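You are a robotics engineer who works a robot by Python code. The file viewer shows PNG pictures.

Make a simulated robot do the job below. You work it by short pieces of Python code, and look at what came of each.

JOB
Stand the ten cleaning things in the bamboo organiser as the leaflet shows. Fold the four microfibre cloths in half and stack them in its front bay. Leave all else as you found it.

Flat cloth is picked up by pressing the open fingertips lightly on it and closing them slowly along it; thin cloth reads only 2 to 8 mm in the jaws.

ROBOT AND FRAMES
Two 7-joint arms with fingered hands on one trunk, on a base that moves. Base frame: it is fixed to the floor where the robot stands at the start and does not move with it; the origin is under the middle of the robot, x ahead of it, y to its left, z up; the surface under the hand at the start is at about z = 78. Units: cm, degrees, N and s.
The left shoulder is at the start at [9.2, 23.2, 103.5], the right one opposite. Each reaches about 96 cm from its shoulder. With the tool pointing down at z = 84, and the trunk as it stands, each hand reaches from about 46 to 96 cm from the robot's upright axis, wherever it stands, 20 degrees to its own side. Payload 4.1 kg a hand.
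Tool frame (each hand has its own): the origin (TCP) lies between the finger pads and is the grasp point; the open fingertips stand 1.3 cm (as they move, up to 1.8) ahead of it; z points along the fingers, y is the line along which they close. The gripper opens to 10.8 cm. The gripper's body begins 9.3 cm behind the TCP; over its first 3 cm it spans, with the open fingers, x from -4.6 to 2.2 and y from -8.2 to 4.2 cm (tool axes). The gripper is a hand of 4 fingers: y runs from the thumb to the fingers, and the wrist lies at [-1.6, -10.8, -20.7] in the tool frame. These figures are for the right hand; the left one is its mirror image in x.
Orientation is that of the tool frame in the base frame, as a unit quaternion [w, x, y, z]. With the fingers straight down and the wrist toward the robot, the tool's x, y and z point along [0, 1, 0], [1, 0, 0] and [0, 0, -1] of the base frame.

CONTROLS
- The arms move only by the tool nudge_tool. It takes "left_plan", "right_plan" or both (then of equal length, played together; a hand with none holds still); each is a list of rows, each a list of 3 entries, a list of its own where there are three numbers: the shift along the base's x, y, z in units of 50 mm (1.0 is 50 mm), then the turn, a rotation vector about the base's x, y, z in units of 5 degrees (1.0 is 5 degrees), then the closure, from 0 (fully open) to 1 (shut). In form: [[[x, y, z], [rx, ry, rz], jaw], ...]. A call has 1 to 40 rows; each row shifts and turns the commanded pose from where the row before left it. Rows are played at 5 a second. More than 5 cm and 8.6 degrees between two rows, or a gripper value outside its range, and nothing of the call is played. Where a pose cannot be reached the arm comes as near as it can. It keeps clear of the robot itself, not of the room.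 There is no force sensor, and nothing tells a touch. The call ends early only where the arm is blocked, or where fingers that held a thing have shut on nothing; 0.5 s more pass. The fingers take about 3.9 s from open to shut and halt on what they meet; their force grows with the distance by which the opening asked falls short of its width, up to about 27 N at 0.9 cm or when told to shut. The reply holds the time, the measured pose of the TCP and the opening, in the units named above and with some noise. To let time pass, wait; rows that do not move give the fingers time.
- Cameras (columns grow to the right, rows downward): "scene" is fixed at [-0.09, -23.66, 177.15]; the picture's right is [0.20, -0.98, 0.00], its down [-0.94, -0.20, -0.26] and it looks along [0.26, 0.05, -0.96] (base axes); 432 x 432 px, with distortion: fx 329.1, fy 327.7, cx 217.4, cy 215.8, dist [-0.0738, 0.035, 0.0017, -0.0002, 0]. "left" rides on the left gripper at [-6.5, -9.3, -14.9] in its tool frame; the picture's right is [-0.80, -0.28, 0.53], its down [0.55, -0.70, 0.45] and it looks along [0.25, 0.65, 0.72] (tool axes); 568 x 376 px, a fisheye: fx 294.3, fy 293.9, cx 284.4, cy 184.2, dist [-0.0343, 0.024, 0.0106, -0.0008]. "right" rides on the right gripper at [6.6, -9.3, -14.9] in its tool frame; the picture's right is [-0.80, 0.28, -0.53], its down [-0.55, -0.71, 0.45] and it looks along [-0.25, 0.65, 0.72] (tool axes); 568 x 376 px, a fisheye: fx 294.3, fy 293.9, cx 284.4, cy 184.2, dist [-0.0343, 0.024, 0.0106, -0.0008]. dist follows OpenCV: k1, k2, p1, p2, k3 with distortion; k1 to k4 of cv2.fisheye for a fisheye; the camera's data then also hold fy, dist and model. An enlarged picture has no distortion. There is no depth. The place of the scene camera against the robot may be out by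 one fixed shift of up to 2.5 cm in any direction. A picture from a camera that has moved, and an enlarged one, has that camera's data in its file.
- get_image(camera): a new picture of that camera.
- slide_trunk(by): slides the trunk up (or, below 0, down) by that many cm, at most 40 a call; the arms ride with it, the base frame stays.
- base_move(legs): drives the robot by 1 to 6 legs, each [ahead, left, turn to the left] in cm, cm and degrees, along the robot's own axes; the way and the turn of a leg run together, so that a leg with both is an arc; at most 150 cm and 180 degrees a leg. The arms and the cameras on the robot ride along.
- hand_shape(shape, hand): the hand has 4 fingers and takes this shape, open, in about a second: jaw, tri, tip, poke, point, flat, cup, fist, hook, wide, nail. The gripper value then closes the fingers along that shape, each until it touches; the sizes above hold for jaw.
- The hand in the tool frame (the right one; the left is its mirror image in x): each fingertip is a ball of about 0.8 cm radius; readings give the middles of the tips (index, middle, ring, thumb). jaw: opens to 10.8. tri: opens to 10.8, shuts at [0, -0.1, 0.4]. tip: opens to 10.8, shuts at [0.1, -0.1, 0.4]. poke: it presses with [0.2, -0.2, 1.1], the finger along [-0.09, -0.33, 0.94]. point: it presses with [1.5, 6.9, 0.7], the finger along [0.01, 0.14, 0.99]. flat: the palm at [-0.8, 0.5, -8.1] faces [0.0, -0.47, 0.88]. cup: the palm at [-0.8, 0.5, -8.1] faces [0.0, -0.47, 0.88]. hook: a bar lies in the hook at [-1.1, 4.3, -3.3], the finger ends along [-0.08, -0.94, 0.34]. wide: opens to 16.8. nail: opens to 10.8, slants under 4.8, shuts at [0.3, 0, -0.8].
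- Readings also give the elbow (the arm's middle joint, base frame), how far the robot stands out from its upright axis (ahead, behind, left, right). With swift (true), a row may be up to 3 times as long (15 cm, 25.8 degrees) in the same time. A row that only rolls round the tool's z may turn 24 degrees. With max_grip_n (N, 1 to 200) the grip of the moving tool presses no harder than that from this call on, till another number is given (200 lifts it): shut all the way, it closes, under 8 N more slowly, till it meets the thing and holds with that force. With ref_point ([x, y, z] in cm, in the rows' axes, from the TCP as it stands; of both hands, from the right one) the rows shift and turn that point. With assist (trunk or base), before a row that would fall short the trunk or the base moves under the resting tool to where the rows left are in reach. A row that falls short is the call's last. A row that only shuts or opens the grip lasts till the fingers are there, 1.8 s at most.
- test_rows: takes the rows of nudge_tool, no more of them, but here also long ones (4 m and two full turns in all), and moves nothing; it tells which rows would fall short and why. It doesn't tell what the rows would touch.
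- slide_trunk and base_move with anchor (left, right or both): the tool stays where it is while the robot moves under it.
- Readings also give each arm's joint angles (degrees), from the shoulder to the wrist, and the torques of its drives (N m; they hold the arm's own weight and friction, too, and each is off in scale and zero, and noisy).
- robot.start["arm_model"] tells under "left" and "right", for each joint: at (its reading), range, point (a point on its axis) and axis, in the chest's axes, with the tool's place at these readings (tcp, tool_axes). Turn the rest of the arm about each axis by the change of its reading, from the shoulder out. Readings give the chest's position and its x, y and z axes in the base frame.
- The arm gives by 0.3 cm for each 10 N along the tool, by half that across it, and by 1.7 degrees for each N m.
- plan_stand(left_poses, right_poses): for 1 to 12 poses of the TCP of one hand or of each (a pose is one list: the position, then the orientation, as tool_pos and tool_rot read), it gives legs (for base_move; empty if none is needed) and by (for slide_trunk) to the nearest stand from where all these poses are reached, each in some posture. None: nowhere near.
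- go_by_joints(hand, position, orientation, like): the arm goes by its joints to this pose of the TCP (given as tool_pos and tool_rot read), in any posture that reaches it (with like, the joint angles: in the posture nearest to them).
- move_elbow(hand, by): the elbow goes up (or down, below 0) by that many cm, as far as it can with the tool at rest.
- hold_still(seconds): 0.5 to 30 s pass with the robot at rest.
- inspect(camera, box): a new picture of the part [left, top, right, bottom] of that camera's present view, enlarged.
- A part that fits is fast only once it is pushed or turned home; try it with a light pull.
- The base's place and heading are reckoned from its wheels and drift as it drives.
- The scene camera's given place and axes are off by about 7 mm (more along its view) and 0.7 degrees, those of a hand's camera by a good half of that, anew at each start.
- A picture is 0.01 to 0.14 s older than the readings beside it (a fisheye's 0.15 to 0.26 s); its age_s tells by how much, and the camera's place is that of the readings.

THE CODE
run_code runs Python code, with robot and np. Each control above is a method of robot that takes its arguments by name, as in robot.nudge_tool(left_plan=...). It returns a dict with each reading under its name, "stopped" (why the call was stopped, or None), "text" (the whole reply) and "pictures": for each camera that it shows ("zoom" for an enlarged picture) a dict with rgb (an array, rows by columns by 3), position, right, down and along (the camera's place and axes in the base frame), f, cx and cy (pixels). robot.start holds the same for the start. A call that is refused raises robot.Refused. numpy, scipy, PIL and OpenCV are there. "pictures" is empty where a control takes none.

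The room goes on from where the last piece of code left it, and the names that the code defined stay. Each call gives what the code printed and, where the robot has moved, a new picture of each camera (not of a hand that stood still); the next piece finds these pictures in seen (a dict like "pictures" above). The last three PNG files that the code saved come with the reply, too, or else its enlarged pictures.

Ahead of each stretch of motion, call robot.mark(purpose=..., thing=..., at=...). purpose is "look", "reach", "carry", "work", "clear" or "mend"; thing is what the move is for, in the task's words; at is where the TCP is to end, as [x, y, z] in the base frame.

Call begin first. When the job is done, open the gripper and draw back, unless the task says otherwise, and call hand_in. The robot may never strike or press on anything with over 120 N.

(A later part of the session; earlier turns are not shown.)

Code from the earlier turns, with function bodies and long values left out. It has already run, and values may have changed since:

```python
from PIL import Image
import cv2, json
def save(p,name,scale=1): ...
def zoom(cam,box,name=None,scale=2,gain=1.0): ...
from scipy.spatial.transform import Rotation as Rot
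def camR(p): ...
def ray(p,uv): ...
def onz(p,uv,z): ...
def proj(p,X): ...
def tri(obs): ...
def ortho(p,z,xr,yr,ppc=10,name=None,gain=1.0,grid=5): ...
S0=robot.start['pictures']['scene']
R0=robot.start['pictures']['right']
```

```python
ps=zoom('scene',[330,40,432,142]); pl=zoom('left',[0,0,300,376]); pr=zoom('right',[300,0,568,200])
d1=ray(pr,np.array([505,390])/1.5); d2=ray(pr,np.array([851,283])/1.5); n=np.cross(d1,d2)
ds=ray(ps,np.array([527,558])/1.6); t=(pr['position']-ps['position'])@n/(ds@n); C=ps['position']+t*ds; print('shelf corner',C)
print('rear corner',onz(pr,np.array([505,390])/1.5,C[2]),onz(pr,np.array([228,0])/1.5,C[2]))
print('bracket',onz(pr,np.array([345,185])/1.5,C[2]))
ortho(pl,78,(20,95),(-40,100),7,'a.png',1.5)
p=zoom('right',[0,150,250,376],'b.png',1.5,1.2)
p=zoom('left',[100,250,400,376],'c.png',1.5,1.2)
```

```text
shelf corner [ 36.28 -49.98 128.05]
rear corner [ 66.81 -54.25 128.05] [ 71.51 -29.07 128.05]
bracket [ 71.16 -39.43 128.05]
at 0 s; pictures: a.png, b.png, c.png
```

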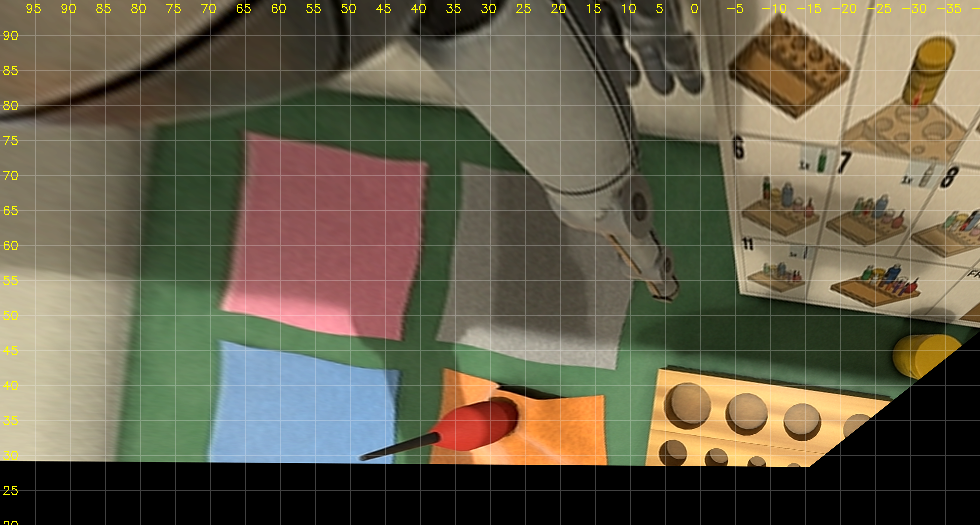

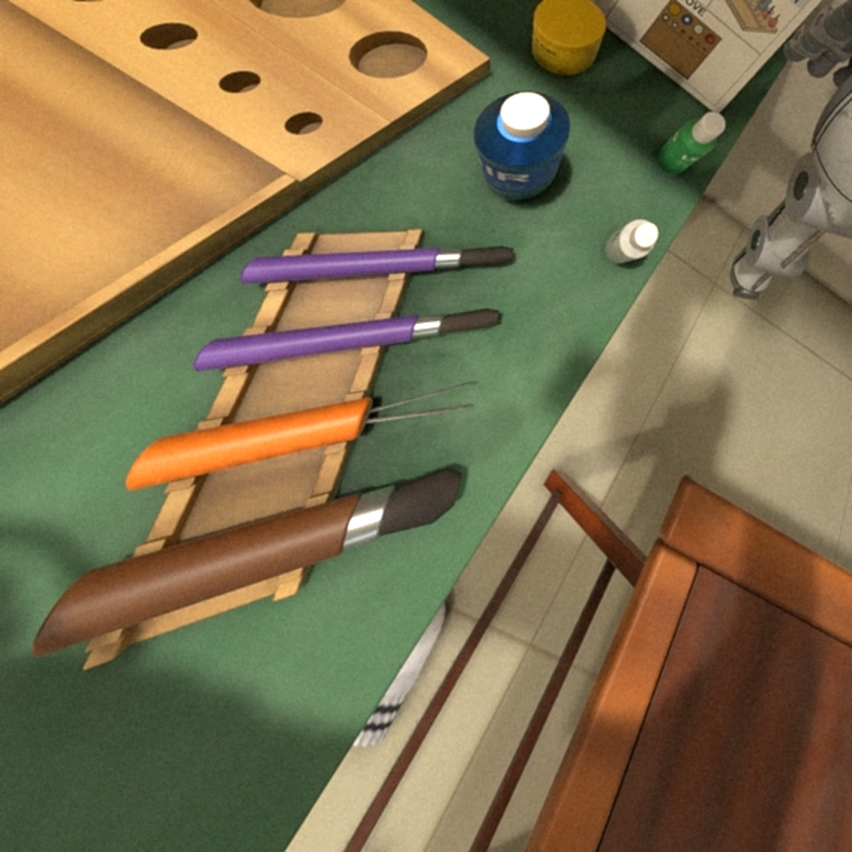

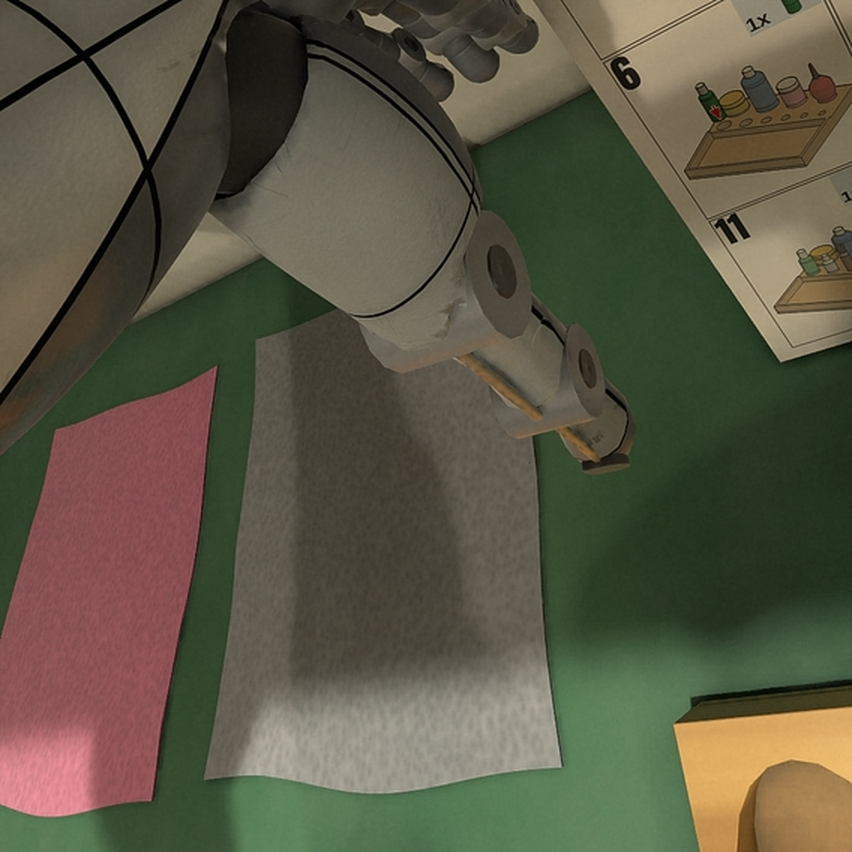

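```python
AM=robot.start['arm_model']
def q2R(q): return Rot.from_quat([q[1],q[2],q[3],q[0]]).as_matrix()
def R2q(R):
    x,y,z,w=Rot.from_matrix(R).as_quat(); return [float(w),float(x),float(y),float(z)]
def rv(v): return Rot.from_rotvec(np.radians(np.array(v,float))).as_matrix()
def Rz(a): return rv([0,0,a])
def fk(h,q):
    m=AM[h]; R=np.eye(3); t=np.zeros(3); P=[]; A=[]
    for i in range(7):
        p=np.array(m['point'][i]); a=np.array(m['axis'][i]); a=a/np.linalg.norm(a)
        P.append(R@p+t); A.append(R@a)
        th=np.radians(q[i]-m['at'][i]); K=np.array([[0,-a[2],a[1]],[a[2],0,-a[0]],[-a[1],a[0],0]])
        Ri=np.eye(3)+np.sin(th)*K+(1-np.cos(th))*K@K
        t=R@(p-Ri@p)+t; R=R@Ri
    return R@np.array(m['tcp'])+t, R@np.array(m['tool_axes']).T, np.array(P), np.array(A)
def ik(h,pos,Rt,q0,chest=(0,0,101.24),head=0,it=60,center=0.15):
    Rc=Rz(head); pos=Rc.T@(np.array(pos)-np.array(chest)); Rt=Rc.T@Rt
    rg=np.array(AM[h]['range']); mid=rg.mean(1); hw=(rg[:,1]-rg[:,0])/2
    q=np.array(q0,float)
    for k in range(it):
        p,R,P,A=fk(h,q)
        e=np.r_[pos-p,20*Rot.from_matrix(Rt@R.T).as_rotvec()]
        J=np.vstack([np.cross(A,p-P).T,20*A.T])
        Ji=J.T@np.linalg.inv(J@J.T+2*np.eye(6))
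        s=(q-mid)/hw; g=-center*s**5*(k<it-10)
        dq=Ji@e+(np.eye(7)-np.linalg.pinv(J)@J)@g
        dq*=min(1,0.3/max(1e-9,np.abs(dq).max()))
        q=np.clip(q+np.degrees(dq),rg[:,0]+2,rg[:,1]-2)
    p,R,P,A=fk(h,q)
    err=np.linalg.norm(np.r_[pos-p,20*Rot.from_matrix(Rt@R.T).as_rotvec()])
    marg=np.min(np.minimum(q-rg[:,0],rg[:,1]-q))
    return q,err,marg,(P@Rc.T+np.array(chest))
RD=np.array([[0,1,0],[1,0,0],[0,0,-1.]]).T
def ori(yaw,pitch=0,roll=0):
    # yaw: heading of tool y; pitch>0: fingers lean toward tool +y (forward); roll>0: fingers lean toward tool +x (left)
    return Rz(yaw)@rv([0,-pitch,0])@rv([roll,0,0])@RD
print(ori(0,30),ori(0,0,30))
qR0=robot.start['right_joint angles']; qL0=robot.start['left_joint angles']
T={'yellow':('right',[44.5,-29,83],ori(-7)),'blue':('right',[33,-34,90],ori(-7)),'hole1':('right',[40,2,84],ori(20)),'hole2':('right',[39,-5,90],ori(10)),
'green':('right',[40,-45,86],ori(-7)),'f1':('right',[33,4,87],ori(20)),'white':('right',[31,-45,84],ori(-7)),
'brown':('right',[12,-37,80.5],ori(23,0,40)),'f3':('right',[32,-7,88],ori(90,0,-50)),'f3b':('right',[32,-7,88],ori(60,0,-50)),'f6':('right',[29,-21,88],ori(90,0,-50)),
'pink':('left',[68,13,86],ori(-7)),'hole3':('left',[38,-13,87],ori(-30)),'blower':('left',[39,28,84],ori(-7)),'hole4':('left',[37,-20,84],ori(-30))}
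for bx,dz in ((-18,0),(-25,0),(-18,12),(-25,12),(-30,6)):
    print('base',bx,dz)
    for k,(h,p,R) in T.items():
        q,e,m,P=ik(h,p,R,qR0 if h=='right' else qL0,(bx,-3,101.24+dz),-7)
        print('  %-7s err %.1f marg %3.0f'%(k,e,m),q.round(0),'elbow',P[3].round(0))
```

```text
[[ 0.    0.87  0.5 ]
 [ 1.    0.    0.  ]
 [ 0.    0.5  -0.87]] [[ 0.    1.    0.  ]
 [ 0.87  0.    0.5 ]
 [ 0.5   0.   -0.87]]
base -18 0
  yellow  err 11.8 marg   2 [ -64.  145.   63.   94.  -98.   42. -114.] elbow [  4. -54. 121.]
  blue    err 0.0 marg   5 [ -44.  142.   46.  112.  -91.   42. -117.] elbow [ -1. -53. 126.]
  hole1   err 33.1 marg   2 [ -64.  145.   81.  105. -107.   50. -101.] elbow [  4. -53. 121.]
  hole2   err 24.2 marg   2 [ -63.  145.   82.  104.  -99.   56. -105.] elbow [  4. -53. 122.]
  green   err 0.0 marg   5 [ -54.  142.   39.   94.  -76.   29. -144.] elbow [  1. -55. 122.]
  f1      err 30.4 marg   2 [ -62.  145.   85.  113. -106.   56.  -93.] elbow [  4. -53. 122.]
  white   err 0.0 marg  27 [  47.   92.  -41.  117. -107.   63. -135.] elbow [ -7. -65. 107.]
  brown   err 2.0 marg   2 [  -4.   41.   28.  120.  -82.   98. -170.] elbow [-17. -54.  74.]
  f3      err 14.0 marg   2 [ -64.  145.   81.  130. -143.   34. -153.] elbow [  4. -53. 121.]
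  f3b     err 25.1 marg   2 [ -64.  145.   89.  136. -137.   78. -129.] elbow [  4. -53. 122.]
  f6      err 0.0 marg   3 [ 115.   79. -111.  141. -147.   22. -162.] elbow [  3. -57. 121.]
  pink    err 0.0 marg  15 [  87.   51.  -79.   52.  -96.   56. -157.] elbow [ 29.  33. 107.]
  hole3   err 0.0 marg  40 [ 101.   44.  -83.  104. -108.   64. -114.] elbow [ 30.  26. 115.]
  blower  err 0.0 marg  26 [  56.   97.  -53.  118. -105.   56. -136.] elbow [  6.  55. 110.]
  hole4   err 0.0 marg  47 [ 103.   32.  -86.   97. -110.   63. -108.] elbow [ 31.  19. 114.]
base -25 0
  yellow  err 19.3 marg   2 [ -64.  145.   60.   81.  -88.   38. -124.] elbow [ -3. -54. 120.]
  blue    err 1.8 marg   2 [ -55.  145.   55.   99.  -87.   43. -125.] elbow [ -4. -53. 123.]
  hole1   err 37.5 marg   2 [ -64.  145.   78.   96. -103.   45. -110.] elbow [ -3. -53. 121.]
  hole2   err 29.1 marg   2 [ -64.  145.   80.   93.  -96.   52. -114.] elbow [ -3. -53. 121.]
  green   err 3.7 marg   2 [ -64.  145.   48.   79.  -67.   31. -155.] elbow [ -3. -54. 120.]
  f1      err 33.9 marg   2 [ -64.  145.   83.  104. -104.   52. -103.] elbow [ -3. -53. 122.]
  white   err 0.0 marg   5 [ -53.  142.   35.   98.  -81.   26. -138.] elbow [ -6. -55. 123.]
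  brown   err 2.2 marg   2 [   4.   46.   18.  111.  -83.   92. -170.] elbow [-19. -56.  76.]
  f3      err 17.4 marg   2 [ -64.  145.   77.  118. -140.   24. -159.] elbow [ -3. -53. 121.]
  f3b     err 26.6 marg   2 [ -64.  145.   85.  125. -138.   67. -136.] elbow [ -3. -53. 122.]
  f6      err 0.0 marg  13 [ 118.   71. -116.  129. -149.   14. -159.] elbow [  0. -54. 123.]
  pink    err 4.2 marg   2 [  87.   34.  -68.   15.  -93.   56. -170.] elbow [ 25.  22. 105.]
  hole3   err 0.0 marg  46 [  99.   42.  -83.   91. -104.   60. -126.] elbow [ 23.  26. 113.]
  blower  err 0.0 marg  30 [  65.   90.  -62.  105. -103.   56. -142.] elbow [  4.  53. 108.]
  hole4   err 0.0 marg  51 [ 100.   32.  -87.   84. -106.   58. -121.] elbow [ 24.  19. 112.]
base -18 12
  yellow  err 20.9 marg   2 [ -64.  145.   54.   97. -118.   33.  -89.] elbow [  4. -54. 132.]
  blue    err 0.0 marg  22 [  62.   76.  -59.  122. -123.   71. -114.] elbow [  4. -62. 115.]
  hole1   err 39.9 marg   2 [ -64.  145.   74.  113. -129.   49.  -78.] elbow [  4. -53. 133.]
  hole2   err 29.9 marg   2 [ -64.  145.   75.  110. -117.   51.  -86.] elbow [  4. -53. 133.]
  green   err 0.0 marg  38 [  58.   78.  -62.  101. -117.   53. -134.] elbow [  2. -63. 114.]
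  f1      err 37.3 marg   2 [ -64.  145.   79.  122. -127.   59.  -73.] elbow [  4. -53. 133.]
  white   err 0.0 marg  28 [  39.   85.  -47.  116. -123.   55. -129.] elbow [ -5. -65. 113.]
  brown   err 8.7 marg   2 [ -13.   38.   19.  111.  -89.   88. -170.] elbow [-23. -51.  84.]
  f3      err 0.1 marg   2 [  88.   47.  -92.  133. -162.   49. -156.] elbow [ 21. -47. 119.]
  f3b     err 40.2 marg   2 [ -64.  145.   75.  142. -157.   97. -107.] elbow [  4. -53. 133.]
  f6      err 0.0 marg   2 [  78.   74.  -91.  140. -162.   31. -168.] elbow [  7. -60. 119.]
  pink    err 0.0 marg  18 [  79.   47.  -83.   51.  -98.   45. -154.] elbow [ 30.  33. 114.]
  hole3   err 0.0 marg  40 [  92.   38.  -88.  104. -123.   60. -105.] elbow [ 31.  25. 120.]
  blower  err 0.0 marg  27 [  51.   91.  -64.  117. -122.   47. -125.] elbow [  9.  55. 117.]
  hole4   err 0.0 marg  41 [  94.   26.  -93.   95. -123.   58. -100.] elbow [ 32.  17. 119.]
base -25 12
  yellow  err 27.4 marg   2 [ -64.  145.   52.   85. -106.   27. -100.] elbow [ -3. -54. 132.]
  blue    err 7.4 marg   2 [ -64.  145.   55.  101. -107.   36. -106.] elbow [ -3. -54. 132.]
  hole1   err 43.7 marg   2 [ -64.  145.   71.  103. -125.   41.  -86.] elbow [ -3. -53. 133.]
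  hole2   err 34.1 marg   2 [ -64.  145.   72.  100. -112.   45.  -95.] elbow [ -3. -53. 133.]
  green   err 0.0 marg  32 [  67.   71.  -71.   87. -111.   49. -140.] elbow [  0. -60. 115.]
  f1      err 39.9 marg   2 [ -64.  145.   77.  112. -124.   50.  -82.] elbow [ -3. -53. 133.]
  white   err 0.0 marg  40 [  53.   79.  -60.  104. -120.   52. -132.] elbow [ -6. -63. 113.]
  brown   err 8.1 marg   2 [  -3.   41.   11.  103.  -89.   84. -170.] elbow [-23. -53.  85.]
  f3      err 0.0 marg   3 [  93.   46.  -97.  121. -161.   37. -155.] elbow [ 14. -46. 121.]
  f3b     err 36.9 marg   2 [ -64.  145.   74.  134. -158.   80. -115.] elbow [ -3. -53. 133.]
  f6      err 0.0 marg   3 [  86.   69.  -98.  128. -161.   23. -165.] elbow [  4. -57. 122.]
  pink    err 5.4 marg   2 [  78.   28.  -65.   10.  -94.   47. -170.] elbow [ 25.  21. 110.]
  hole3   err 0.0 marg  48 [  92.   38.  -90.   91. -116.   52. -118.] elbow [ 24.  24. 120.]
  blower  err 0.0 marg  39 [  61.   85.  -73.  104. -116.   44. -133.] elbow [  6.  52. 117.]
  hole4   err 0.0 marg  47 [  93.   27.  -93.   83. -117.   51. -113.] elbow [ 25.  17. 118.]
base -30 6
  yellow  err 28.4 marg   2 [ -64.  145.   53.   75.  -85.   28. -123.] elbow [ -8. -54. 126.]
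  blue    err 8.2 marg   2 [ -64.  145.   59.   90.  -91.   39. -125.] elbow [ -8. -54. 126.]
  hole1   err 43.7 marg   2 [ -64.  145.   72.   92. -108.   38. -105.] elbow [ -8. -53. 127.]
  hole2   err 35.1 marg   2 [ -64.  145.   74.   90.  -99.   44. -111.] elbow [ -8. -53. 127.]
  green   err 14.8 marg   2 [ -64.  145.   40.   71.  -51.   21. -165.] elbow [ -8. -55. 126.]
  f1      err 39.4 marg   2 [ -64.  145.   78.  101. -110.   46. -100.] elbow [ -8. -53. 127.]
  white   err 0.0 marg  33 [  64.   77.  -64.   96. -111.   55. -139.] elbow [ -8. -62. 110.]
  brown   err 5.3 marg   2 [   7.   44.   10.  101.  -88.   87. -170.] elbow [-22. -55.  81.]
  f3      err 24.9 marg   2 [ -64.  145.   72.  116. -161.   24. -141.] elbow [ -8. -53. 127.]
  f3b     err 32.9 marg   2 [ -64.  145.   78.  122. -149.   65. -128.] elbow [ -8. -53. 127.]
  f6      err 0.0 marg  10 [ 104.   66. -109.  120. -154.   14. -161.] elbow [ -0. -54. 123.]
  pink    err 22.3 marg   2 [  91.   24.  -14.    4. -129.   45. -170.] elbow [ 20.  17. 114.]
  hole3   err 0.0 marg  40 [  94.   39.  -87.   81. -105.   52. -132.] elbow [ 19.  24. 116.]
  blower  err 0.0 marg  28 [  67.   83.  -72.   94. -105.   48. -144.] elbow [  3.  51. 112.]
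  hole4   err 0.0 marg  45 [  95.   28.  -90.   74. -107.   51. -127.] elbow [ 20.  17. 114.]
at 0 s; pictures: none, as the robot has not moved
```

```python
Z0={}
Z0['r1']=zoom('right',[70,120,250,330],'a.png',1.6,1.4)
Z0['s1']=zoom('scene',[240,140,330,230],'b.png',2,1.4)
Z0['r2']=zoom('right',[0,230,160,376],'c.png',1.6,1.2)
```

```text
at 0 s; pictures: a.png, b.png, c.png
```

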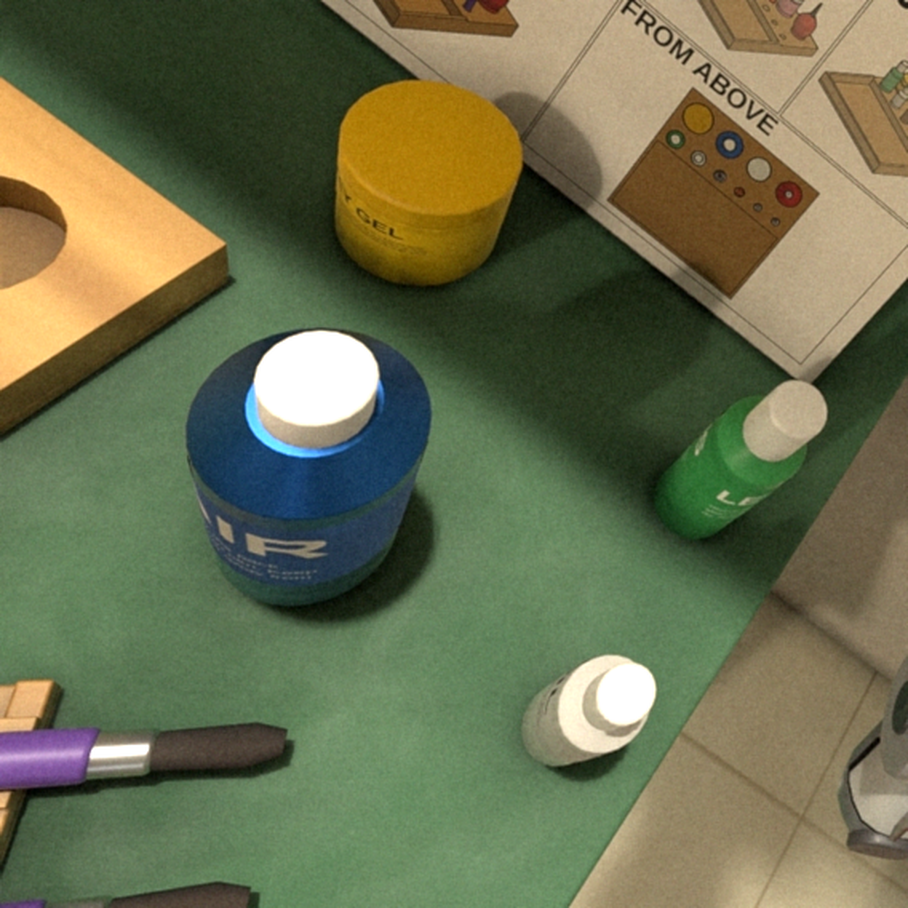

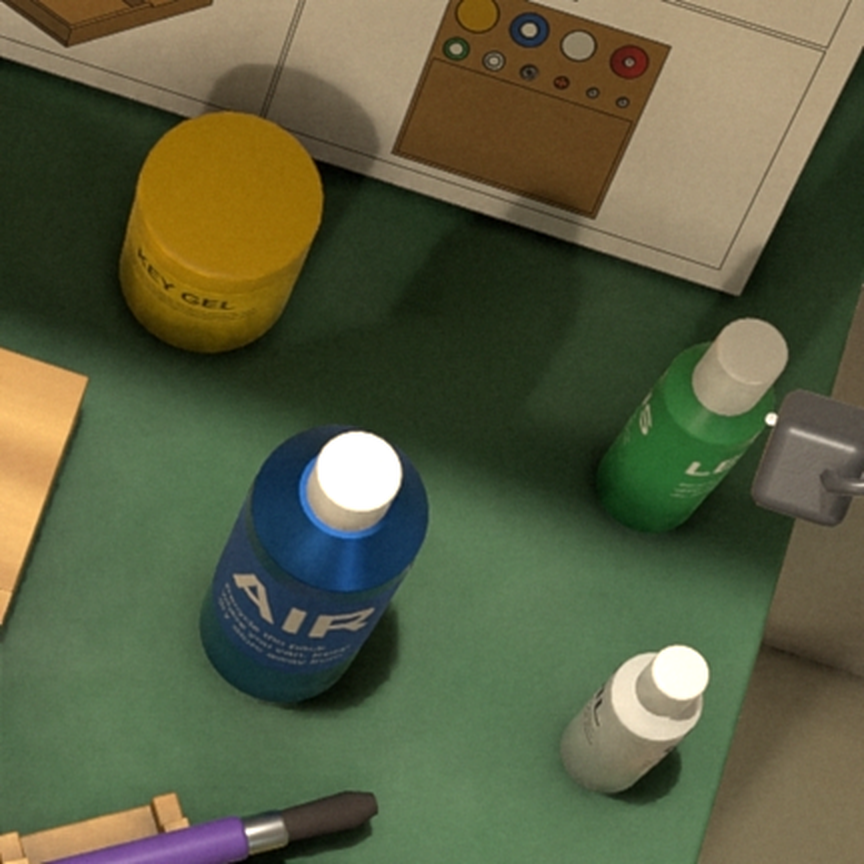

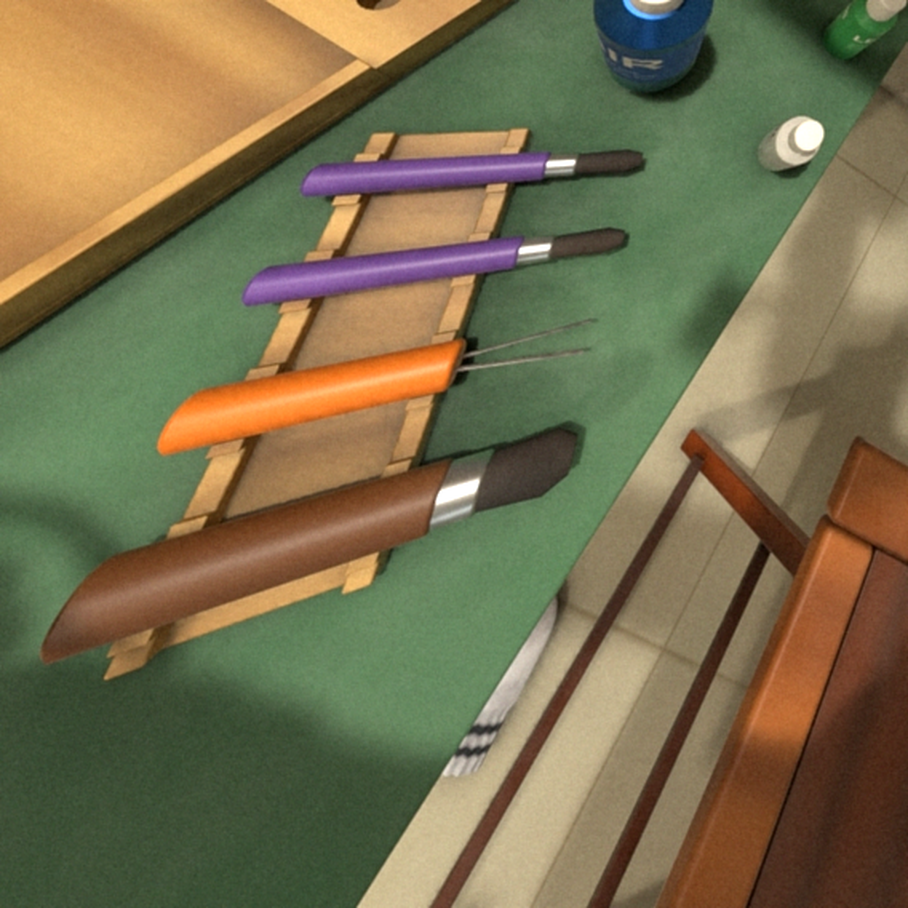

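```python
def U(u,v,s): return (np.array([u,v],float)+0.5)/s-0.5
r1,s1,r2=Z0['r1'],Z0['s1'],Z0['r2']
for n,a,b in [('yellow',(430,148),(228,193)),('blue',(317,377),(359,471)),('green',(797,410),(753,353)),('white',(626,693),(680,673)),('leaf',(805,384),(739,295)),('org',(226,243),(87,377)),('br',(287,738),(377,802)),('lp',(731,297),(596,218))]:
    print(n,*tri([(r1,U(*a,1.6)),(s1,U(*b,2))]), onz(r1,U(*a,1.6),78))
print('cart',*tri([(r2,U(860,438,1.6)),(S0,(345,276))]),*tri([(r2,U(697,430,1.6)),(S0,(297,321))]))
for n,a,b in [('p1',(310,180),(643,160)),('p2',(253,287),(628,238)),('or',(175,426),(590,335)),('brown',(72,610),(575,447))]:
    print(n,onz(r2,U(*a,1.6),80),onz(r2,U(*b,1.6),80))
from scipy.optimize import least_squares
def ik2(h,pos,Rt,q0,chest,head,elz=None):
    Rc=Rz(head); pl=Rc.T@(np.array(pos)-np.array(chest)); Rl=Rc.T@Rt
    rg=np.array(AM[h]['range']); mid=rg.mean(1); hw=(rg[:,1]-rg[:,0])/2
    def f(q):
        p,R,P,A=fk(h,q)
        return np.r_[pl-p,20*Rot.from_matrix(Rl@R.T).as_rotvec(),0.3*((q-mid)/hw)**7,0.05*min(0,P[3][2]+chest[2]-96)]
    r=least_squares(f,np.clip(q0,rg[:,0]+1,rg[:,1]-1),bounds=(rg[:,0],rg[:,1]),max_nfev=60,x_scale=30)
    q=r.x; p,R,P,A=fk(h,q)
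    return q,np.linalg.norm(r.fun[:6]),np.min(np.minimum(q-rg[:,0],rg[:,1]-q)),(P@Rc.T+np.array(chest))
T={'yellow':('right',[44,-29.5,83],ori(-7)),'hole1':('right',[40,2,84],ori(20)),'hole2':('right',[39,-5,90],ori(10)),
'green':('right',[40,-45,86],ori(-7)),'f1':('right',[33,4,87],ori(30)),'white':('right',[31,-45,84],ori(-7)),
'brown':('right',[11,-36,80.5],ori(23,0,30)),'p1':('right',[23,-32,80.5],ori(23,0,30)),'f3':('right',[31,-6,87],ori(83,0,-60)),'f3b':('right',[31,-6,87],ori(110,0,-60)),'f6':('right',[29,-21,87],ori(83,0,-60)),
'pink':('left',[67,13,86],ori(-7)),'hole4':('left',[36,-20,84],ori(-30))}
for bx,by,dz,hd in ((-20,0,0,-7),(-22,0,8,-7),(-30,0,0,-7),(-22,0,-6,-7)):
    print('base',bx,by,dz,hd)
    for k,(h,p,R) in T.items():
        q,e,m,P=ik2(h,p,R,[70,60,-65,105,-110,60,-125],(bx,by,101.24+dz),hd)
        print('  %-7s err %.1f marg %3.0f'%(k,e,m),q.round(0),'elbow',P[3].round(0))
```

```text
yellow [ 46.41 -28.83  80.88] [0.73 0.73] [ 47.25 -27.92  78.  ]
blue [ 33.17 -33.75  91.8 ] [0.71 0.71] [ 36.75 -30.96  78.  ]
green [ 48.23 -48.52  73.52] [0.38 0.38] [ 45.55 -47.33  78.  ]
white [ 29.18 -43.54  93.08] [0.29 0.29] [ 31.95 -46.44  78.  ]
leaf [ 54.95 -49.98  64.3 ] [0.3 0.3] [ 46.94 -47.1   78.  ]
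org [ 39.83 -25.62  78.81] [0.67 0.67] [ 39.43 -25.48  78.  ]
br [ 26.84 -37.46  81.39] [0.45 0.45] [ 26.76 -37.64  78.  ]
lp [ 52.97 -42.62  71.99] [0.42 0.42] [ 48.87 -41.99  78.  ]
cart [ 17.01 -61.82  71.  ] [0.25 0.25] [  0.46 -66.78  -3.25] [0.35 0.35]
p1 [ 20.98 -26.37  80.  ] [ 26.49 -37.83  80.  ]
p2 [ 17.39 -28.1   80.  ] [ 23.   -39.69  80.  ]
or [ 13.57 -29.84  80.  ] [ 19.03 -40.86  80.  ]
brown [  9.59 -31.65  80.  ] [ 15.44 -43.13  80.  ]
base -20 0 0 -7
  yellow  err 0.0 marg  47 [  95.   66.  -93.   97. -108.   55. -119.] elbow [ 10. -52. 114.]
  hole1   err 0.0 marg  51 [ 106.   34.  -93.   93. -105.   53. -116.] elbow [ 21. -33. 116.]
  hole2   err 0.0 marg  44 [ 108.   45.  -90.  100. -102.   61. -112.] elbow [ 18. -39. 119.]
  green   err 0.0 marg  26 [  81.   84.  -79.   95.  -98.   53. -146.] elbow [ -1. -59. 111.]
  f1      err 0.0 marg  40 [ 110.   37.  -92.  104. -102.   51. -117.] elbow [ 20. -33. 119.]
  white   err 0.0 marg  33 [  84.   96.  -87.  111. -102.   48. -138.] elbow [ -8. -61. 113.]
  brown   err 5.3 marg   0 [ 128.  123. -147.  133.  -78.   38. -172.] elbow [-24. -60. 109.]
  p1      err 0.7 marg   0 [  13.   61.   -1.  112.  -85.   74. -172.] elbow [-10. -58.  84.]
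  f3      err 0.0 marg   4 [  97.   51.  -86.  140. -156.   62. -155.] elbow [ 17. -45. 113.]
  f3b     err 0.0 marg   4 [ 100.   63.  -96.  133. -160.   17. -167.] elbow [ 11. -50. 116.]
  f6      err 0.3 marg   0 [  84.   83.  -81.  144. -152.   36. -172.] elbow [  0. -59. 112.]
  pink    err 0.0 marg  15 [  90.   47.  -86.   48.  -90.   53. -157.] elbow [ 28.  33. 109.]
  hole4   err 0.0 marg  51 [ 108.   28.  -92.   90. -106.   57. -108.] elbow [ 28.  18. 116.]
base -22 0 8 -7
  yellow  err 0.0 marg  50 [  89.   60.  -96.   92. -114.   49. -116.] elbow [ 11. -51. 118.]
  hole1   err 0.0 marg  50 [ 100.   30.  -97.   89. -112.   48. -113.] elbow [ 21. -31. 119.]
  hole2   err 0.0 marg  47 [ 102.   40.  -93.   97. -110.   57. -108.] elbow [ 18. -38. 123.]
  green   err 0.0 marg  32 [  88.   79. -100.   91.  -99.   38. -140.] elbow [  1. -57. 120.]
  f1      err 0.0 marg  43 [ 104.   32.  -95.  101. -111.   48. -113.] elbow [ 20. -32. 123.]
  white   err 0.0 marg  36 [  69.   89.  -79.  108. -112.   44. -133.] elbow [ -7. -61. 117.]
  brown   err 4.1 marg   0 [ -12.   67.    7.  122.  -90.   65. -172.] elbow [-25. -59.  95.]
  p1      err 2.4 marg   0 [  14.   65.  -16.  109.  -90.   60. -172.] elbow [-13. -59.  94.]
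  f3      err 0.1 marg   0 [  72.   48.  -75.  134. -164.   61. -172.] elbow [ 14. -47. 107.]
  f3b     err 0.6 marg   0 [  88.   58.  -94.  126. -164.   16. -172.] elbow [ 12. -50. 117.]
  f6      err 0.5 marg   0 [  68.   76.  -77.  139. -164.   37. -172.] elbow [  1. -59. 113.]
  pink    err 0.0 marg  11 [  84.   41.  -85.   39.  -90.   47. -161.] elbow [ 27.  31. 111.]
  hole4   err 0.0 marg  47 [ 102.   24.  -97.   86. -112.   52. -106.] elbow [ 27.  17. 120.]
base -30 0 0 -7
  yellow  err 0.0 marg  38 [  94.   54.  -95.   73.  -97.   50. -134.] elbow [  6. -47. 112.]
  hole1   err 0.0 marg  35 [ 103.   28.  -94.   70.  -94.   48. -137.] elbow [ 13. -30. 113.]
  hole2   err 0.0 marg  43 [ 106.   38.  -91.   78.  -95.   56. -129.] elbow [ 10. -35. 117.]
  green   err 0.0 marg  16 [  86.   71.  -86.   73.  -90.   50. -156.] elbow [ -2. -55. 111.]
  f1      err 0.0 marg  34 [ 106.   33.  -92.   84.  -93.   47. -138.] elbow [ 11. -32. 116.]
  white   err 0.0 marg  27 [  83.   83.  -85.   93.  -98.   49. -145.] elbow [-10. -59. 111.]
  brown   err 2.1 marg   0 [   9.   56.   10.  112.  -88.   85. -172.] elbow [-22. -57.  81.]
  p1      err 1.7 marg   0 [  30.   59.  -14.   97.  -88.   73. -172.] elbow [-12. -57.  86.]
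  f3      err 0.0 marg   7 [ 102.   50.  -94.  122. -157.   44. -155.] elbow [  7. -43. 116.]
  f3b     err 0.0 marg   5 [ 104.   56. -102.  113. -159.    3. -167.] elbow [  4. -46. 117.]
  f6      err 0.0 marg   6 [  98.   74.  -98.  128. -158.   27. -163.] elbow [ -4. -55. 116.]
  pink    err 3.3 marg   0 [  89.   31.  -79.   16.  -89.   48. -172.] elbow [ 20.  24. 105.]
  hole4   err 0.0 marg  44 [ 104.   26.  -93.   71.  -97.   52. -128.] elbow [ 19.  18. 113.]
base -22 0 -6 -7
  yellow  err 0.0 marg  45 [  99.   65.  -92.   91. -100.   57. -127.] elbow [  8. -51. 110.]
  hole1   err 0.0 marg  47 [ 109.   36.  -91.   88.  -96.   55. -125.] elbow [ 18. -33. 112.]
  hole2   err 0.0 marg  51 [ 112.   45.  -88.   93.  -95.   64. -121.] elbow [ 15. -38. 115.]
  green   err 0.0 marg  21 [  90.   83.  -84.   89.  -91.   56. -151.] elbow [ -2. -58. 108.]
  f1      err 0.0 marg  45 [ 112.   39.  -88.   98.  -93.   54. -127.] elbow [ 17. -34. 115.]
  white   err 0.0 marg  28 [  83.   95.  -77.  106.  -95.   56. -144.] elbow [ -9. -60. 107.]
  brown   err 0.3 marg   0 [  -0.   60.   24.  120.  -77.   88. -172.] elbow [-20. -58.  78.]
  p1      err 0.2 marg   0 [  23.   73.  -11.  109.  -74.   68. -172.] elbow [-10. -61.  87.]
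  f3      err 0.0 marg   8 [ 113.   54.  -93.  136. -149.   52. -149.] elbow [ 12. -43. 117.]
  f3b     err 0.0 marg   9 [ 114.   64. -103.  129. -155.    9. -162.] elbow [  7. -48. 117.]
  f6      err 0.0 marg   3 [ 115.   83. -106.  141. -150.   29. -161.] elbow [ -3. -55. 115.]
  pink    err 0.0 marg   7 [  93.   43.  -80.   37.  -90.   60. -165.] elbow [ 27.  30. 104.]
  hole4   err 0.0 marg  53 [ 111.   30.  -90.   86.  -98.   59. -117.] elbow [ 25.  19. 113.]
at 0 s; pictures: none, as the robot has not moved
```

```python
import time
def ik3(h,pos,Rt,q0,chest,head,it=35,elz=95):
    Rc=Rz(head); pl=Rc.T@(np.array(pos)-np.array(chest)); Rl=Rc.T@Rt
    rg=np.array(AM[h]['range']); q=np.array(q0,float)
    for k in range(it):
        p,R,P,A=fk(h,q)
        e=np.r_[pl-p,20*Rot.from_matrix(Rl@R.T).as_rotvec()]
        J=np.vstack([np.cross(A,p-P).T,20*A.T])
        dq=J.T@np.linalg.solve(J@J.T+1.0*np.eye(6),e)
        if k<it-6 and np.linalg.norm(e)<6:
            n=np.linalg.svd(J)[2][-1]
            g=np.exp(-(q-rg[:,0])/12)-np.exp(-(rg[:,1]-q)/12)
            ez=P[3][2]+chest[2]
            if ez<elz: g[:3]+=0.02*(elz-ez)*np.cross(A[:3],P[3]-P[:3])[:,2]/10
            dq+=n*np.clip(1.5*(n@g),-0.12,0.12)
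        dq*=min(1,0.35/max(1e-9,np.abs(dq).max()))
        q=q+np.degrees(dq)
    p,R,P,A=fk(h,q)
    return q,np.linalg.norm(np.r_[pl-p,20*Rot.from_matrix(Rl@R.T).as_rotvec()]),np.min(np.minimum(q-rg[:,0],rg[:,1]-q)),(P@Rc.T+np.array(chest))
a=30
T={'brown':('right',[12,-37,80.5],ori(26,0,a)),'p1':('right',[24,-32,80.5],ori(26,0,a)),'f3':('right',[31,-6,87],ori(83,0,a-90)),'f6':('right',[29,-21,87],ori(83,0,a-90)),'pink':('left',[66,13,86],ori(-7))}
t0=time.time(); res=[]
for bx in (-16,-24,-32):
  for by in (-20,-10,0):
    for hd in (-40,-20,0,20):
      for dz in (-6,4):
        ms=[]
        for k,(h,p,R) in T.items():
            q,e,m,P=ik3(h,p,R,[70,60,-65,105,-110,60,-135],(bx,by,101.24+dz),hd)
            ms.append(m if e<0.5 else -99)
        res.append((min(ms[:4]),bx,by,hd,dz,np.round(ms)))
res.sort(key=lambda r:-r[0])
for r in res[:20]: print(r)
print(time.time()-t0)
```

```text
(np.float64(15.400549391138952), -24, -20, -20, -6, array([ 18.,  22.,  22.,  15., -11.]))
(np.float64(15.380838020175815), -32, -20, 0, -6, array([ 19.,  20.,  21.,  15., -99.]))
(np.float64(14.863337482318087), -16, -20, -40, -6, array([19., 19., 21., 15., -4.]))
(np.float64(10.832514312999649), -32, -20, -20, -6, array([ 18.,  11.,  24.,  16., -99.]))
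(np.float64(8.308946031858426), -24, -20, -40, -6, array([ 15.,   8.,  18.,  15., -16.]))
(np.float64(6.018585725094766), -24, -20, 0, -6, array([  6.,  23.,  22.,   7., -31.]))
(np.float64(4.71126060623692), -32, -20, -20, 4, array([ 14.,   6.,  11.,   5., -99.]))
(np.float64(4.628701240093022), -32, -20, 20, -6, array([  6.,  21.,  20.,   5., -99.]))
(np.float64(4.434328234977784), -16, -20, -20, -6, array([ 4., 24., 23.,  8.,  2.]))
(np.float64(4.384850936827405), -24, -10, -20, -6, array([ 4.,  6., 17., 14.,  3.]))
(np.float64(3.5221596106225945), -24, -20, -40, 4, array([ 10.,   4.,  10.,   4., -10.]))
(np.float64(2.956109607190484), -32, -20, 0, 4, array([ 20.,  16.,   8.,   3., -99.]))
(np.float64(2.9072163388220815), -24, -20, -20, 4, array([ 20.,  19.,   9.,   3., -10.]))
(np.float64(2.602771202670766), -16, -20, -40, 4, array([19., 15.,  7.,  3., -4.]))
(np.float64(2.451812189403853), -32, -10, 0, -6, array([  2.,   4.,  17.,  14., -99.]))
(np.float64(1.941574129943831), -16, -10, -20, -6, array([ 6., 12., 17.,  2., 17.]))
(np.float64(1.8066958432628155), -24, -20, 0, 4, array([  7.,  25.,   9.,   2., -33.]))
(np.float64(1.7258213666927418), -16, -20, -20, 4, array([ 7., 26., 10.,  2.,  5.]))
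(np.float64(1.724259346553282), -16, -10, -40, -6, array([ 2.,  3., 16., 13., 14.]))
(np.float64(-0.9819939455582869), -16, -10, -20, 4, array([-1.,  7.,  3.,  2., 22.]))
3.5635299682617188
at 0 s; pictures: none, as the robot has not moved
```

```python
print(onz(r2,U(0,900,1.6),78),onz(r2,U(360,905,1.6),78))
T={'brown':('right',[12,-37,80.5],ori(26,0,30)),'p1':('right',[24,-32,80.5],ori(26,0,30)),'f3':('right',[31,-6,87],ori(83,0,-60)),'f6':('right',[29,-21,87],ori(83,0,-60)),
'pink':('left',[66,13,85],ori(-20)),'hole3':('left',[37,-13,86],ori(-30)),'hole4':('left',[36,-20,84],ori(-30)),'blower':('left',[37,28,84],ori(-20)),'yellow':('right',[44,-29.5,83],ori(0)),'hole1':('right',[39,2,84],ori(20)),'green':('right',[40,-45,86],ori(0)),'f1':('right',[32,4,87],ori(30))}
for bx,by,hd,dz in ((-20,-13,-20,-6),(-21,-14,-25,-5),(-22,-14,-15,-5),(-22,-14,-20,0),(-22,-14,-20,-10),(-24,-14,-20,-5)):
    print(bx,by,hd,dz)
    for k,(h,p,R) in T.items():
        q,e,m,P=ik3(h,p,R,[70,60,-65,105,-110,60,-135],(bx,by,101.24+dz),hd,it=60,elz=88)
        print('  %-7s err %.1f marg %3.0f'%(k,e,m),q.round(0),'elbow',P[3].round(0))
p=zoom('right',[0,290,330,376],'a.png',1.6,1.3)
```

```text
[  3.95 -35.42  78.  ] [  3.95 -45.09  78.  ]
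-20 -13 -20 -6
  brown   err 0.0 marg  15 [  39.   67.  -28.  128.  -80.   63. -157.] elbow [-15. -75.  87.]
  p1      err 0.0 marg  16 [  57.   54.  -44.  110.  -85.   61. -156.] elbow [ -2. -71.  88.]
  f3      err 0.0 marg  18 [ 125.   20.  -90.  118. -146.   53. -140.] elbow [ 12. -41. 120.]
  f6      err 0.0 marg  10 [ 113.   45.  -89.  134. -149.   48. -151.] elbow [  7. -58. 116.]
  pink    err 0.0 marg -12 [  66.   78.  -51.   59.  -89.   64. -184.] elbow [26. 30. 99.]
  hole3   err 0.0 marg  24 [  98.   78.  -81.  120. -101.   66. -121.] elbow [ 26.  27. 110.]
  hole4   err 0.0 marg  27 [ 104.   66.  -87.  117. -104.   65. -110.] elbow [ 29.  19. 112.]
  blower  err 0.0 marg -15 [ 128.  137. -120.  107.  -85.   65. -187.] elbow [-3. 44. 98.]
  yellow  err 0.0 marg  47 [ 105.   36.  -88.   83.  -99.   58. -125.] elbow [ 12. -56. 110.]
  hole1   err 0.0 marg  27 [ 117.    4.  -85.   65.  -91.   56. -128.] elbow [ 16. -33. 111.]
  green   err 0.0 marg  31 [ 100.   57.  -86.   90.  -94.   57. -141.] elbow [  3. -66. 110.]
  f1      err 0.0 marg  31 [ 120.    8.  -82.   76.  -90.   55. -129.] elbow [ 15. -34. 114.]
-21 -14 -25 -5
  brown   err 0.0 marg  15 [  47.   60.  -38.  123.  -82.   62. -157.] elbow [-15. -75.  87.]
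  p1      err 0.0 marg  14 [  61.   45.  -48.  105.  -86.   62. -158.] elbow [ -3. -70.  88.]
  f3      err 0.0 marg  17 [ 126.   14.  -89.  112. -147.   49. -141.] elbow [ 10. -41. 119.]
  f6      err 0.0 marg  13 [ 113.   37.  -89.  128. -151.   45. -152.] elbow [  6. -58. 116.]
  pink    err 0.0 marg -15 [  54.   83.  -40.   59.  -89.   64. -187.] elbow [26. 29. 99.]
  hole3   err 0.0 marg  21 [  89.   87.  -73.  123. -102.   67. -123.] elbow [ 26.  27. 109.]
  hole4   err 0.0 marg  23 [  99.   75.  -85.  121. -106.   66. -111.] elbow [ 29.  19. 112.]
  blower  err 0.0 marg -19 [ 128.  145. -117.  105.  -87.   69. -191.] elbow [-3. 42. 95.]
  yellow  err 0.0 marg  43 [ 105.   27.  -88.   75.  -98.   57. -129.] elbow [ 10. -55. 110.]
  hole1   err 0.0 marg  19 [ 119.   -4.  -86.   55.  -86.   53. -135.] elbow [ 13. -32. 110.]
  green   err 0.0 marg  29 [ 101.   48.  -86.   83.  -93.   55. -143.] elbow [  2. -66. 110.]
  f1      err 0.0 marg  23 [ 122.    0.  -82.   69.  -86.   52. -135.] elbow [ 12. -33. 114.]
-22 -14 -15 -5
  brown   err 0.0 marg  16 [  33.   69.  -24.  128.  -82.   62. -156.] elbow [-14. -76.  87.]
  p1      err 0.0 marg  18 [  53.   56.  -41.  111.  -87.   61. -154.] elbow [ -1. -71.  88.]
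  f3      err 0.0 marg  17 [ 123.   22.  -92.  117. -147.   54. -140.] elbow [ 13. -41. 120.]
  f6      err 0.0 marg  10 [ 111.   47.  -90.  134. -150.   50. -151.] elbow [  9. -58. 116.]
  pink    err 0.0 marg -19 [  72.   67.  -54.   47.  -89.   63. -191.] elbow [ 25.  27. 100.]
  hole3   err 0.0 marg  30 [  98.   72.  -83.  114. -101.   62. -126.] elbow [ 23.  26. 111.]
  hole4   err 0.0 marg  33 [ 102.   61.  -87.  111. -104.   62. -116.] elbow [ 26.  19. 112.]
  blower  err 0.0 marg -16 [ 134.  126. -133.  102.  -81.   56. -188.] elbow [ -4.  44. 103.]
  yellow  err 0.0 marg  49 [ 103.   40.  -89.   83. -101.   59. -123.] elbow [ 13. -56. 110.]
  hole1   err 0.0 marg  30 [ 114.    7.  -86.   64.  -94.   57. -127.] elbow [ 17. -33. 111.]
  green   err 0.0 marg  33 [  98.   61.  -86.   91.  -95.   57. -139.] elbow [  3. -67. 110.]
  f1      err 0.0 marg  33 [ 117.   10.  -83.   75.  -92.   56. -128.] elbow [ 16. -34. 114.]
-22 -14 -20 0
  brown   err 0.0 marg  12 [  34.   61.  -31.  124.  -88.   62. -160.] elbow [-16. -74.  88.]
  p1      err 0.0 marg  12 [  54.   50.  -49.  106.  -89.   57. -160.] elbow [ -3. -70.  91.]
  f3      err 0.0 marg  10 [ 117.   15.  -91.  114. -154.   55. -141.] elbow [ 14. -41. 119.]
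  f6      err 0.0 marg   7 [ 102.   40.  -88.  131. -157.   52. -155.] elbow [  9. -59. 115.]
  pink    err 0.0 marg -17 [  60.   74.  -49.   54.  -90.   59. -189.] elbow [ 25.  28. 102.]
  hole3   err 0.0 marg  24 [  90.   78.  -80.  120. -108.   61. -121.] elbow [ 25.  26. 113.]
  hole4   err 0.0 marg  27 [  96.   66.  -87.  117. -112.   62. -110.] elbow [ 29.  19. 114.]
  blower  err 0.0 marg -18 [ 129.  136. -132.  104.  -85.   54. -190.] elbow [ -4.  43. 104.]
  yellow  err 0.0 marg  49 [ 100.   32.  -90.   79. -104.   55. -123.] elbow [ 12. -55. 112.]
  hole1   err 0.0 marg  22 [ 112.   -1.  -87.   59.  -95.   53. -129.] elbow [ 15. -32. 112.]
  green   err 0.0 marg  34 [  97.   52.  -89.   87.  -98.   51. -138.] elbow [  3. -66. 113.]
  f1      err 0.0 marg  26 [ 116.    3.  -85.   72.  -93.   51. -128.] elbow [ 15. -34. 116.]
-22 -14 -20 -10
  brown   err 0.0 marg  18 [  50.   68.  -34.  125.  -76.   62. -154.] elbow [-13. -76.  87.]
  p1      err 0.0 marg  17 [  65.   53.  -47.  107.  -81.   61. -155.] elbow [ -1. -71.  87.]
  f3      err 0.0 marg  24 [ 132.   21.  -92.  112. -140.   44. -141.] elbow [  8. -40. 119.]
  f6      err 0.0 marg  16 [ 123.   45.  -93.  128. -145.   40. -149.] elbow [  3. -56. 117.]
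  pink    err 0.0 marg -18 [  72.   75.  -51.   50.  -89.   68. -190.] elbow [26. 27. 97.]
  hole3   err 0.0 marg  29 [ 101.   80.  -80.  115.  -95.   67. -129.] elbow [ 23.  27. 107.]
  hole4   err 0.0 marg  31 [ 105.   69.  -86.  113.  -99.   66. -119.] elbow [ 26.  20. 109.]
  blower  err 0.0 marg -16 [ 136.  134. -120.  101.  -84.   71. -188.] elbow [-2. 43. 94.]
  yellow  err 0.0 marg  42 [ 107.   34.  -87.   76.  -95.   60. -130.] elbow [ 10. -55. 107.]
  hole1   err 0.0 marg  25 [ 119.    2.  -84.   56.  -86.   58. -136.] elbow [ 14. -32. 108.]
  green   err 0.0 marg  27 [ 102.   54.  -83.   84.  -90.   60. -145.] elbow [  2. -66. 107.]
  f1      err 0.0 marg  29 [ 122.    6.  -80.   68.  -85.   58. -136.] elbow [ 13. -34. 111.]
-24 -14 -20 -5
  brown   err 0.0 marg  14 [  44.   63.  -34.  122.  -82.   62. -158.] elbow [-15. -75.  87.]
  p1      err 0.0 marg  13 [  59.   48.  -46.  103.  -86.   62. -159.] elbow [ -3. -70.  88.]
  f3      err 0.0 marg  17 [ 124.   18.  -93.  110. -147.   47. -142.] elbow [  9. -41. 119.]
  f6      err 0.0 marg  13 [ 113.   41.  -91.  127. -151.   44. -152.] elbow [  5. -57. 117.]
  pink    err 0.0 marg -21 [  68.   71.  -50.   45.  -89.   64. -193.] elbow [25. 26. 99.]
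  hole3   err 0.0 marg  30 [  95.   79.  -80.  114. -100.   63. -128.] elbow [ 22.  26. 110.]
  hole4   err 0.0 marg  32 [  99.   68.  -86.  112. -105.   63. -118.] elbow [ 26.  19. 111.]
  blower  err 0.0 marg -17 [ 135.  133. -129.  100.  -84.   62. -189.] elbow [-4. 43. 99.]
  yellow  err 0.0 marg  42 [ 103.   31.  -88.   73.  -98.   57. -130.] elbow [ 10. -54. 109.]
  hole1   err 0.0 marg  22 [ 115.   -1.  -86.   53.  -88.   55. -137.] elbow [ 13. -32. 109.]
  green   err 0.0 marg  28 [  99.   51.  -86.   81.  -93.   55. -144.] elbow [  2. -65. 110.]
  f1      err 0.0 marg  27 [ 118.    4.  -83.   66.  -87.   54. -137.] elbow [ 12. -34. 113.]
at 0 s; pictures: a.png
```

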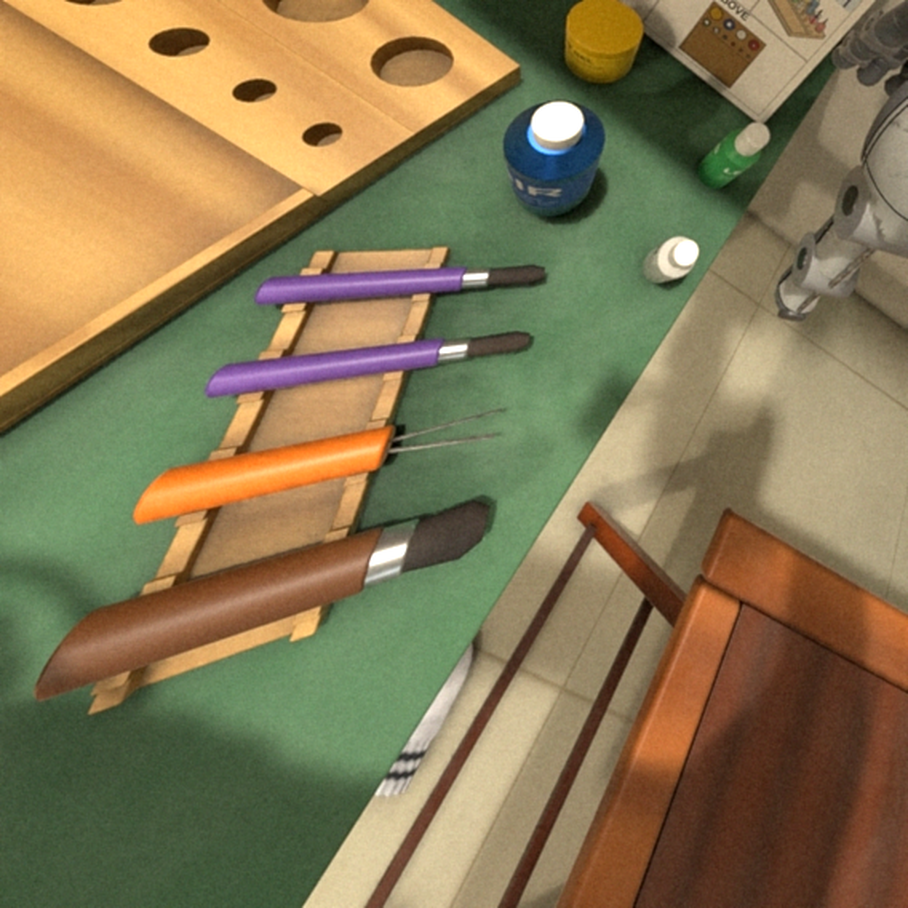

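```python
ST={'r':robot.start}
def show(r):
    ST['r']=r
    print('t',r['time'],'stopped',r['stopped'],'base',r['robot x, y, heading'],'chest',r['chest position'])
    for h in ('left','right'):
        print(h,r[h+'_tool_pos'],r[h+'_tool_rot'],'open',r[h+'_opening'],r[h+'_shape'],'q',r[h+'_joint angles'],'elbow',r[h+'_elbow'])
    return r
robot.mark(purpose='reach',thing='yellow key gel jar',at=[33.7,-46,102.7])
r=robot.base_move(legs=[[-20.0,-16.0,-15]],anchor='both'); show(r); print(r['text'][:300])
```

```text
t 5.1 stopped None base [-19.15, -12.56, -13.4] chest [-18.93, -12.62, 101.24]
left [55.85, -5.73, 98.02] [-0.002, 0.707, 0.707, 0.002] open 10.76 jaw q [82.8, 59.0, -49.1, 83.8, -116.6, 91.4, -129.8] elbow [29.7, 23.8, 108.5]
right [33.71, -46.45, 102.73] [-0.002, 0.708, 0.706, -0.002] open 10.78 jaw q [-36.2, 146.5, 45.8, 95.8, -59.2, 45.5, -155.5] elbow [-7.4, -61.4, 128.8]
time: 5.1
left_tool_pos: [55.85, -5.73, 98.02]
left_tool_rot: [-0.002, 0.707, 0.707, 0.002]
left_opening: 10.76
left_shape: jaw
left_fingertips: [[-0.9, 6.2, 0.39], [0.99, 6.18, 0.37], [2.86, 6.23, 0.08], [0.74, -6.15, 0.25]]
left_joint angles: [82.8, 59.0, -49.1, 83.8, -116.6, 91.4, -129.8]
left_jo
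at 5 s; pictures: scene, right, left
```

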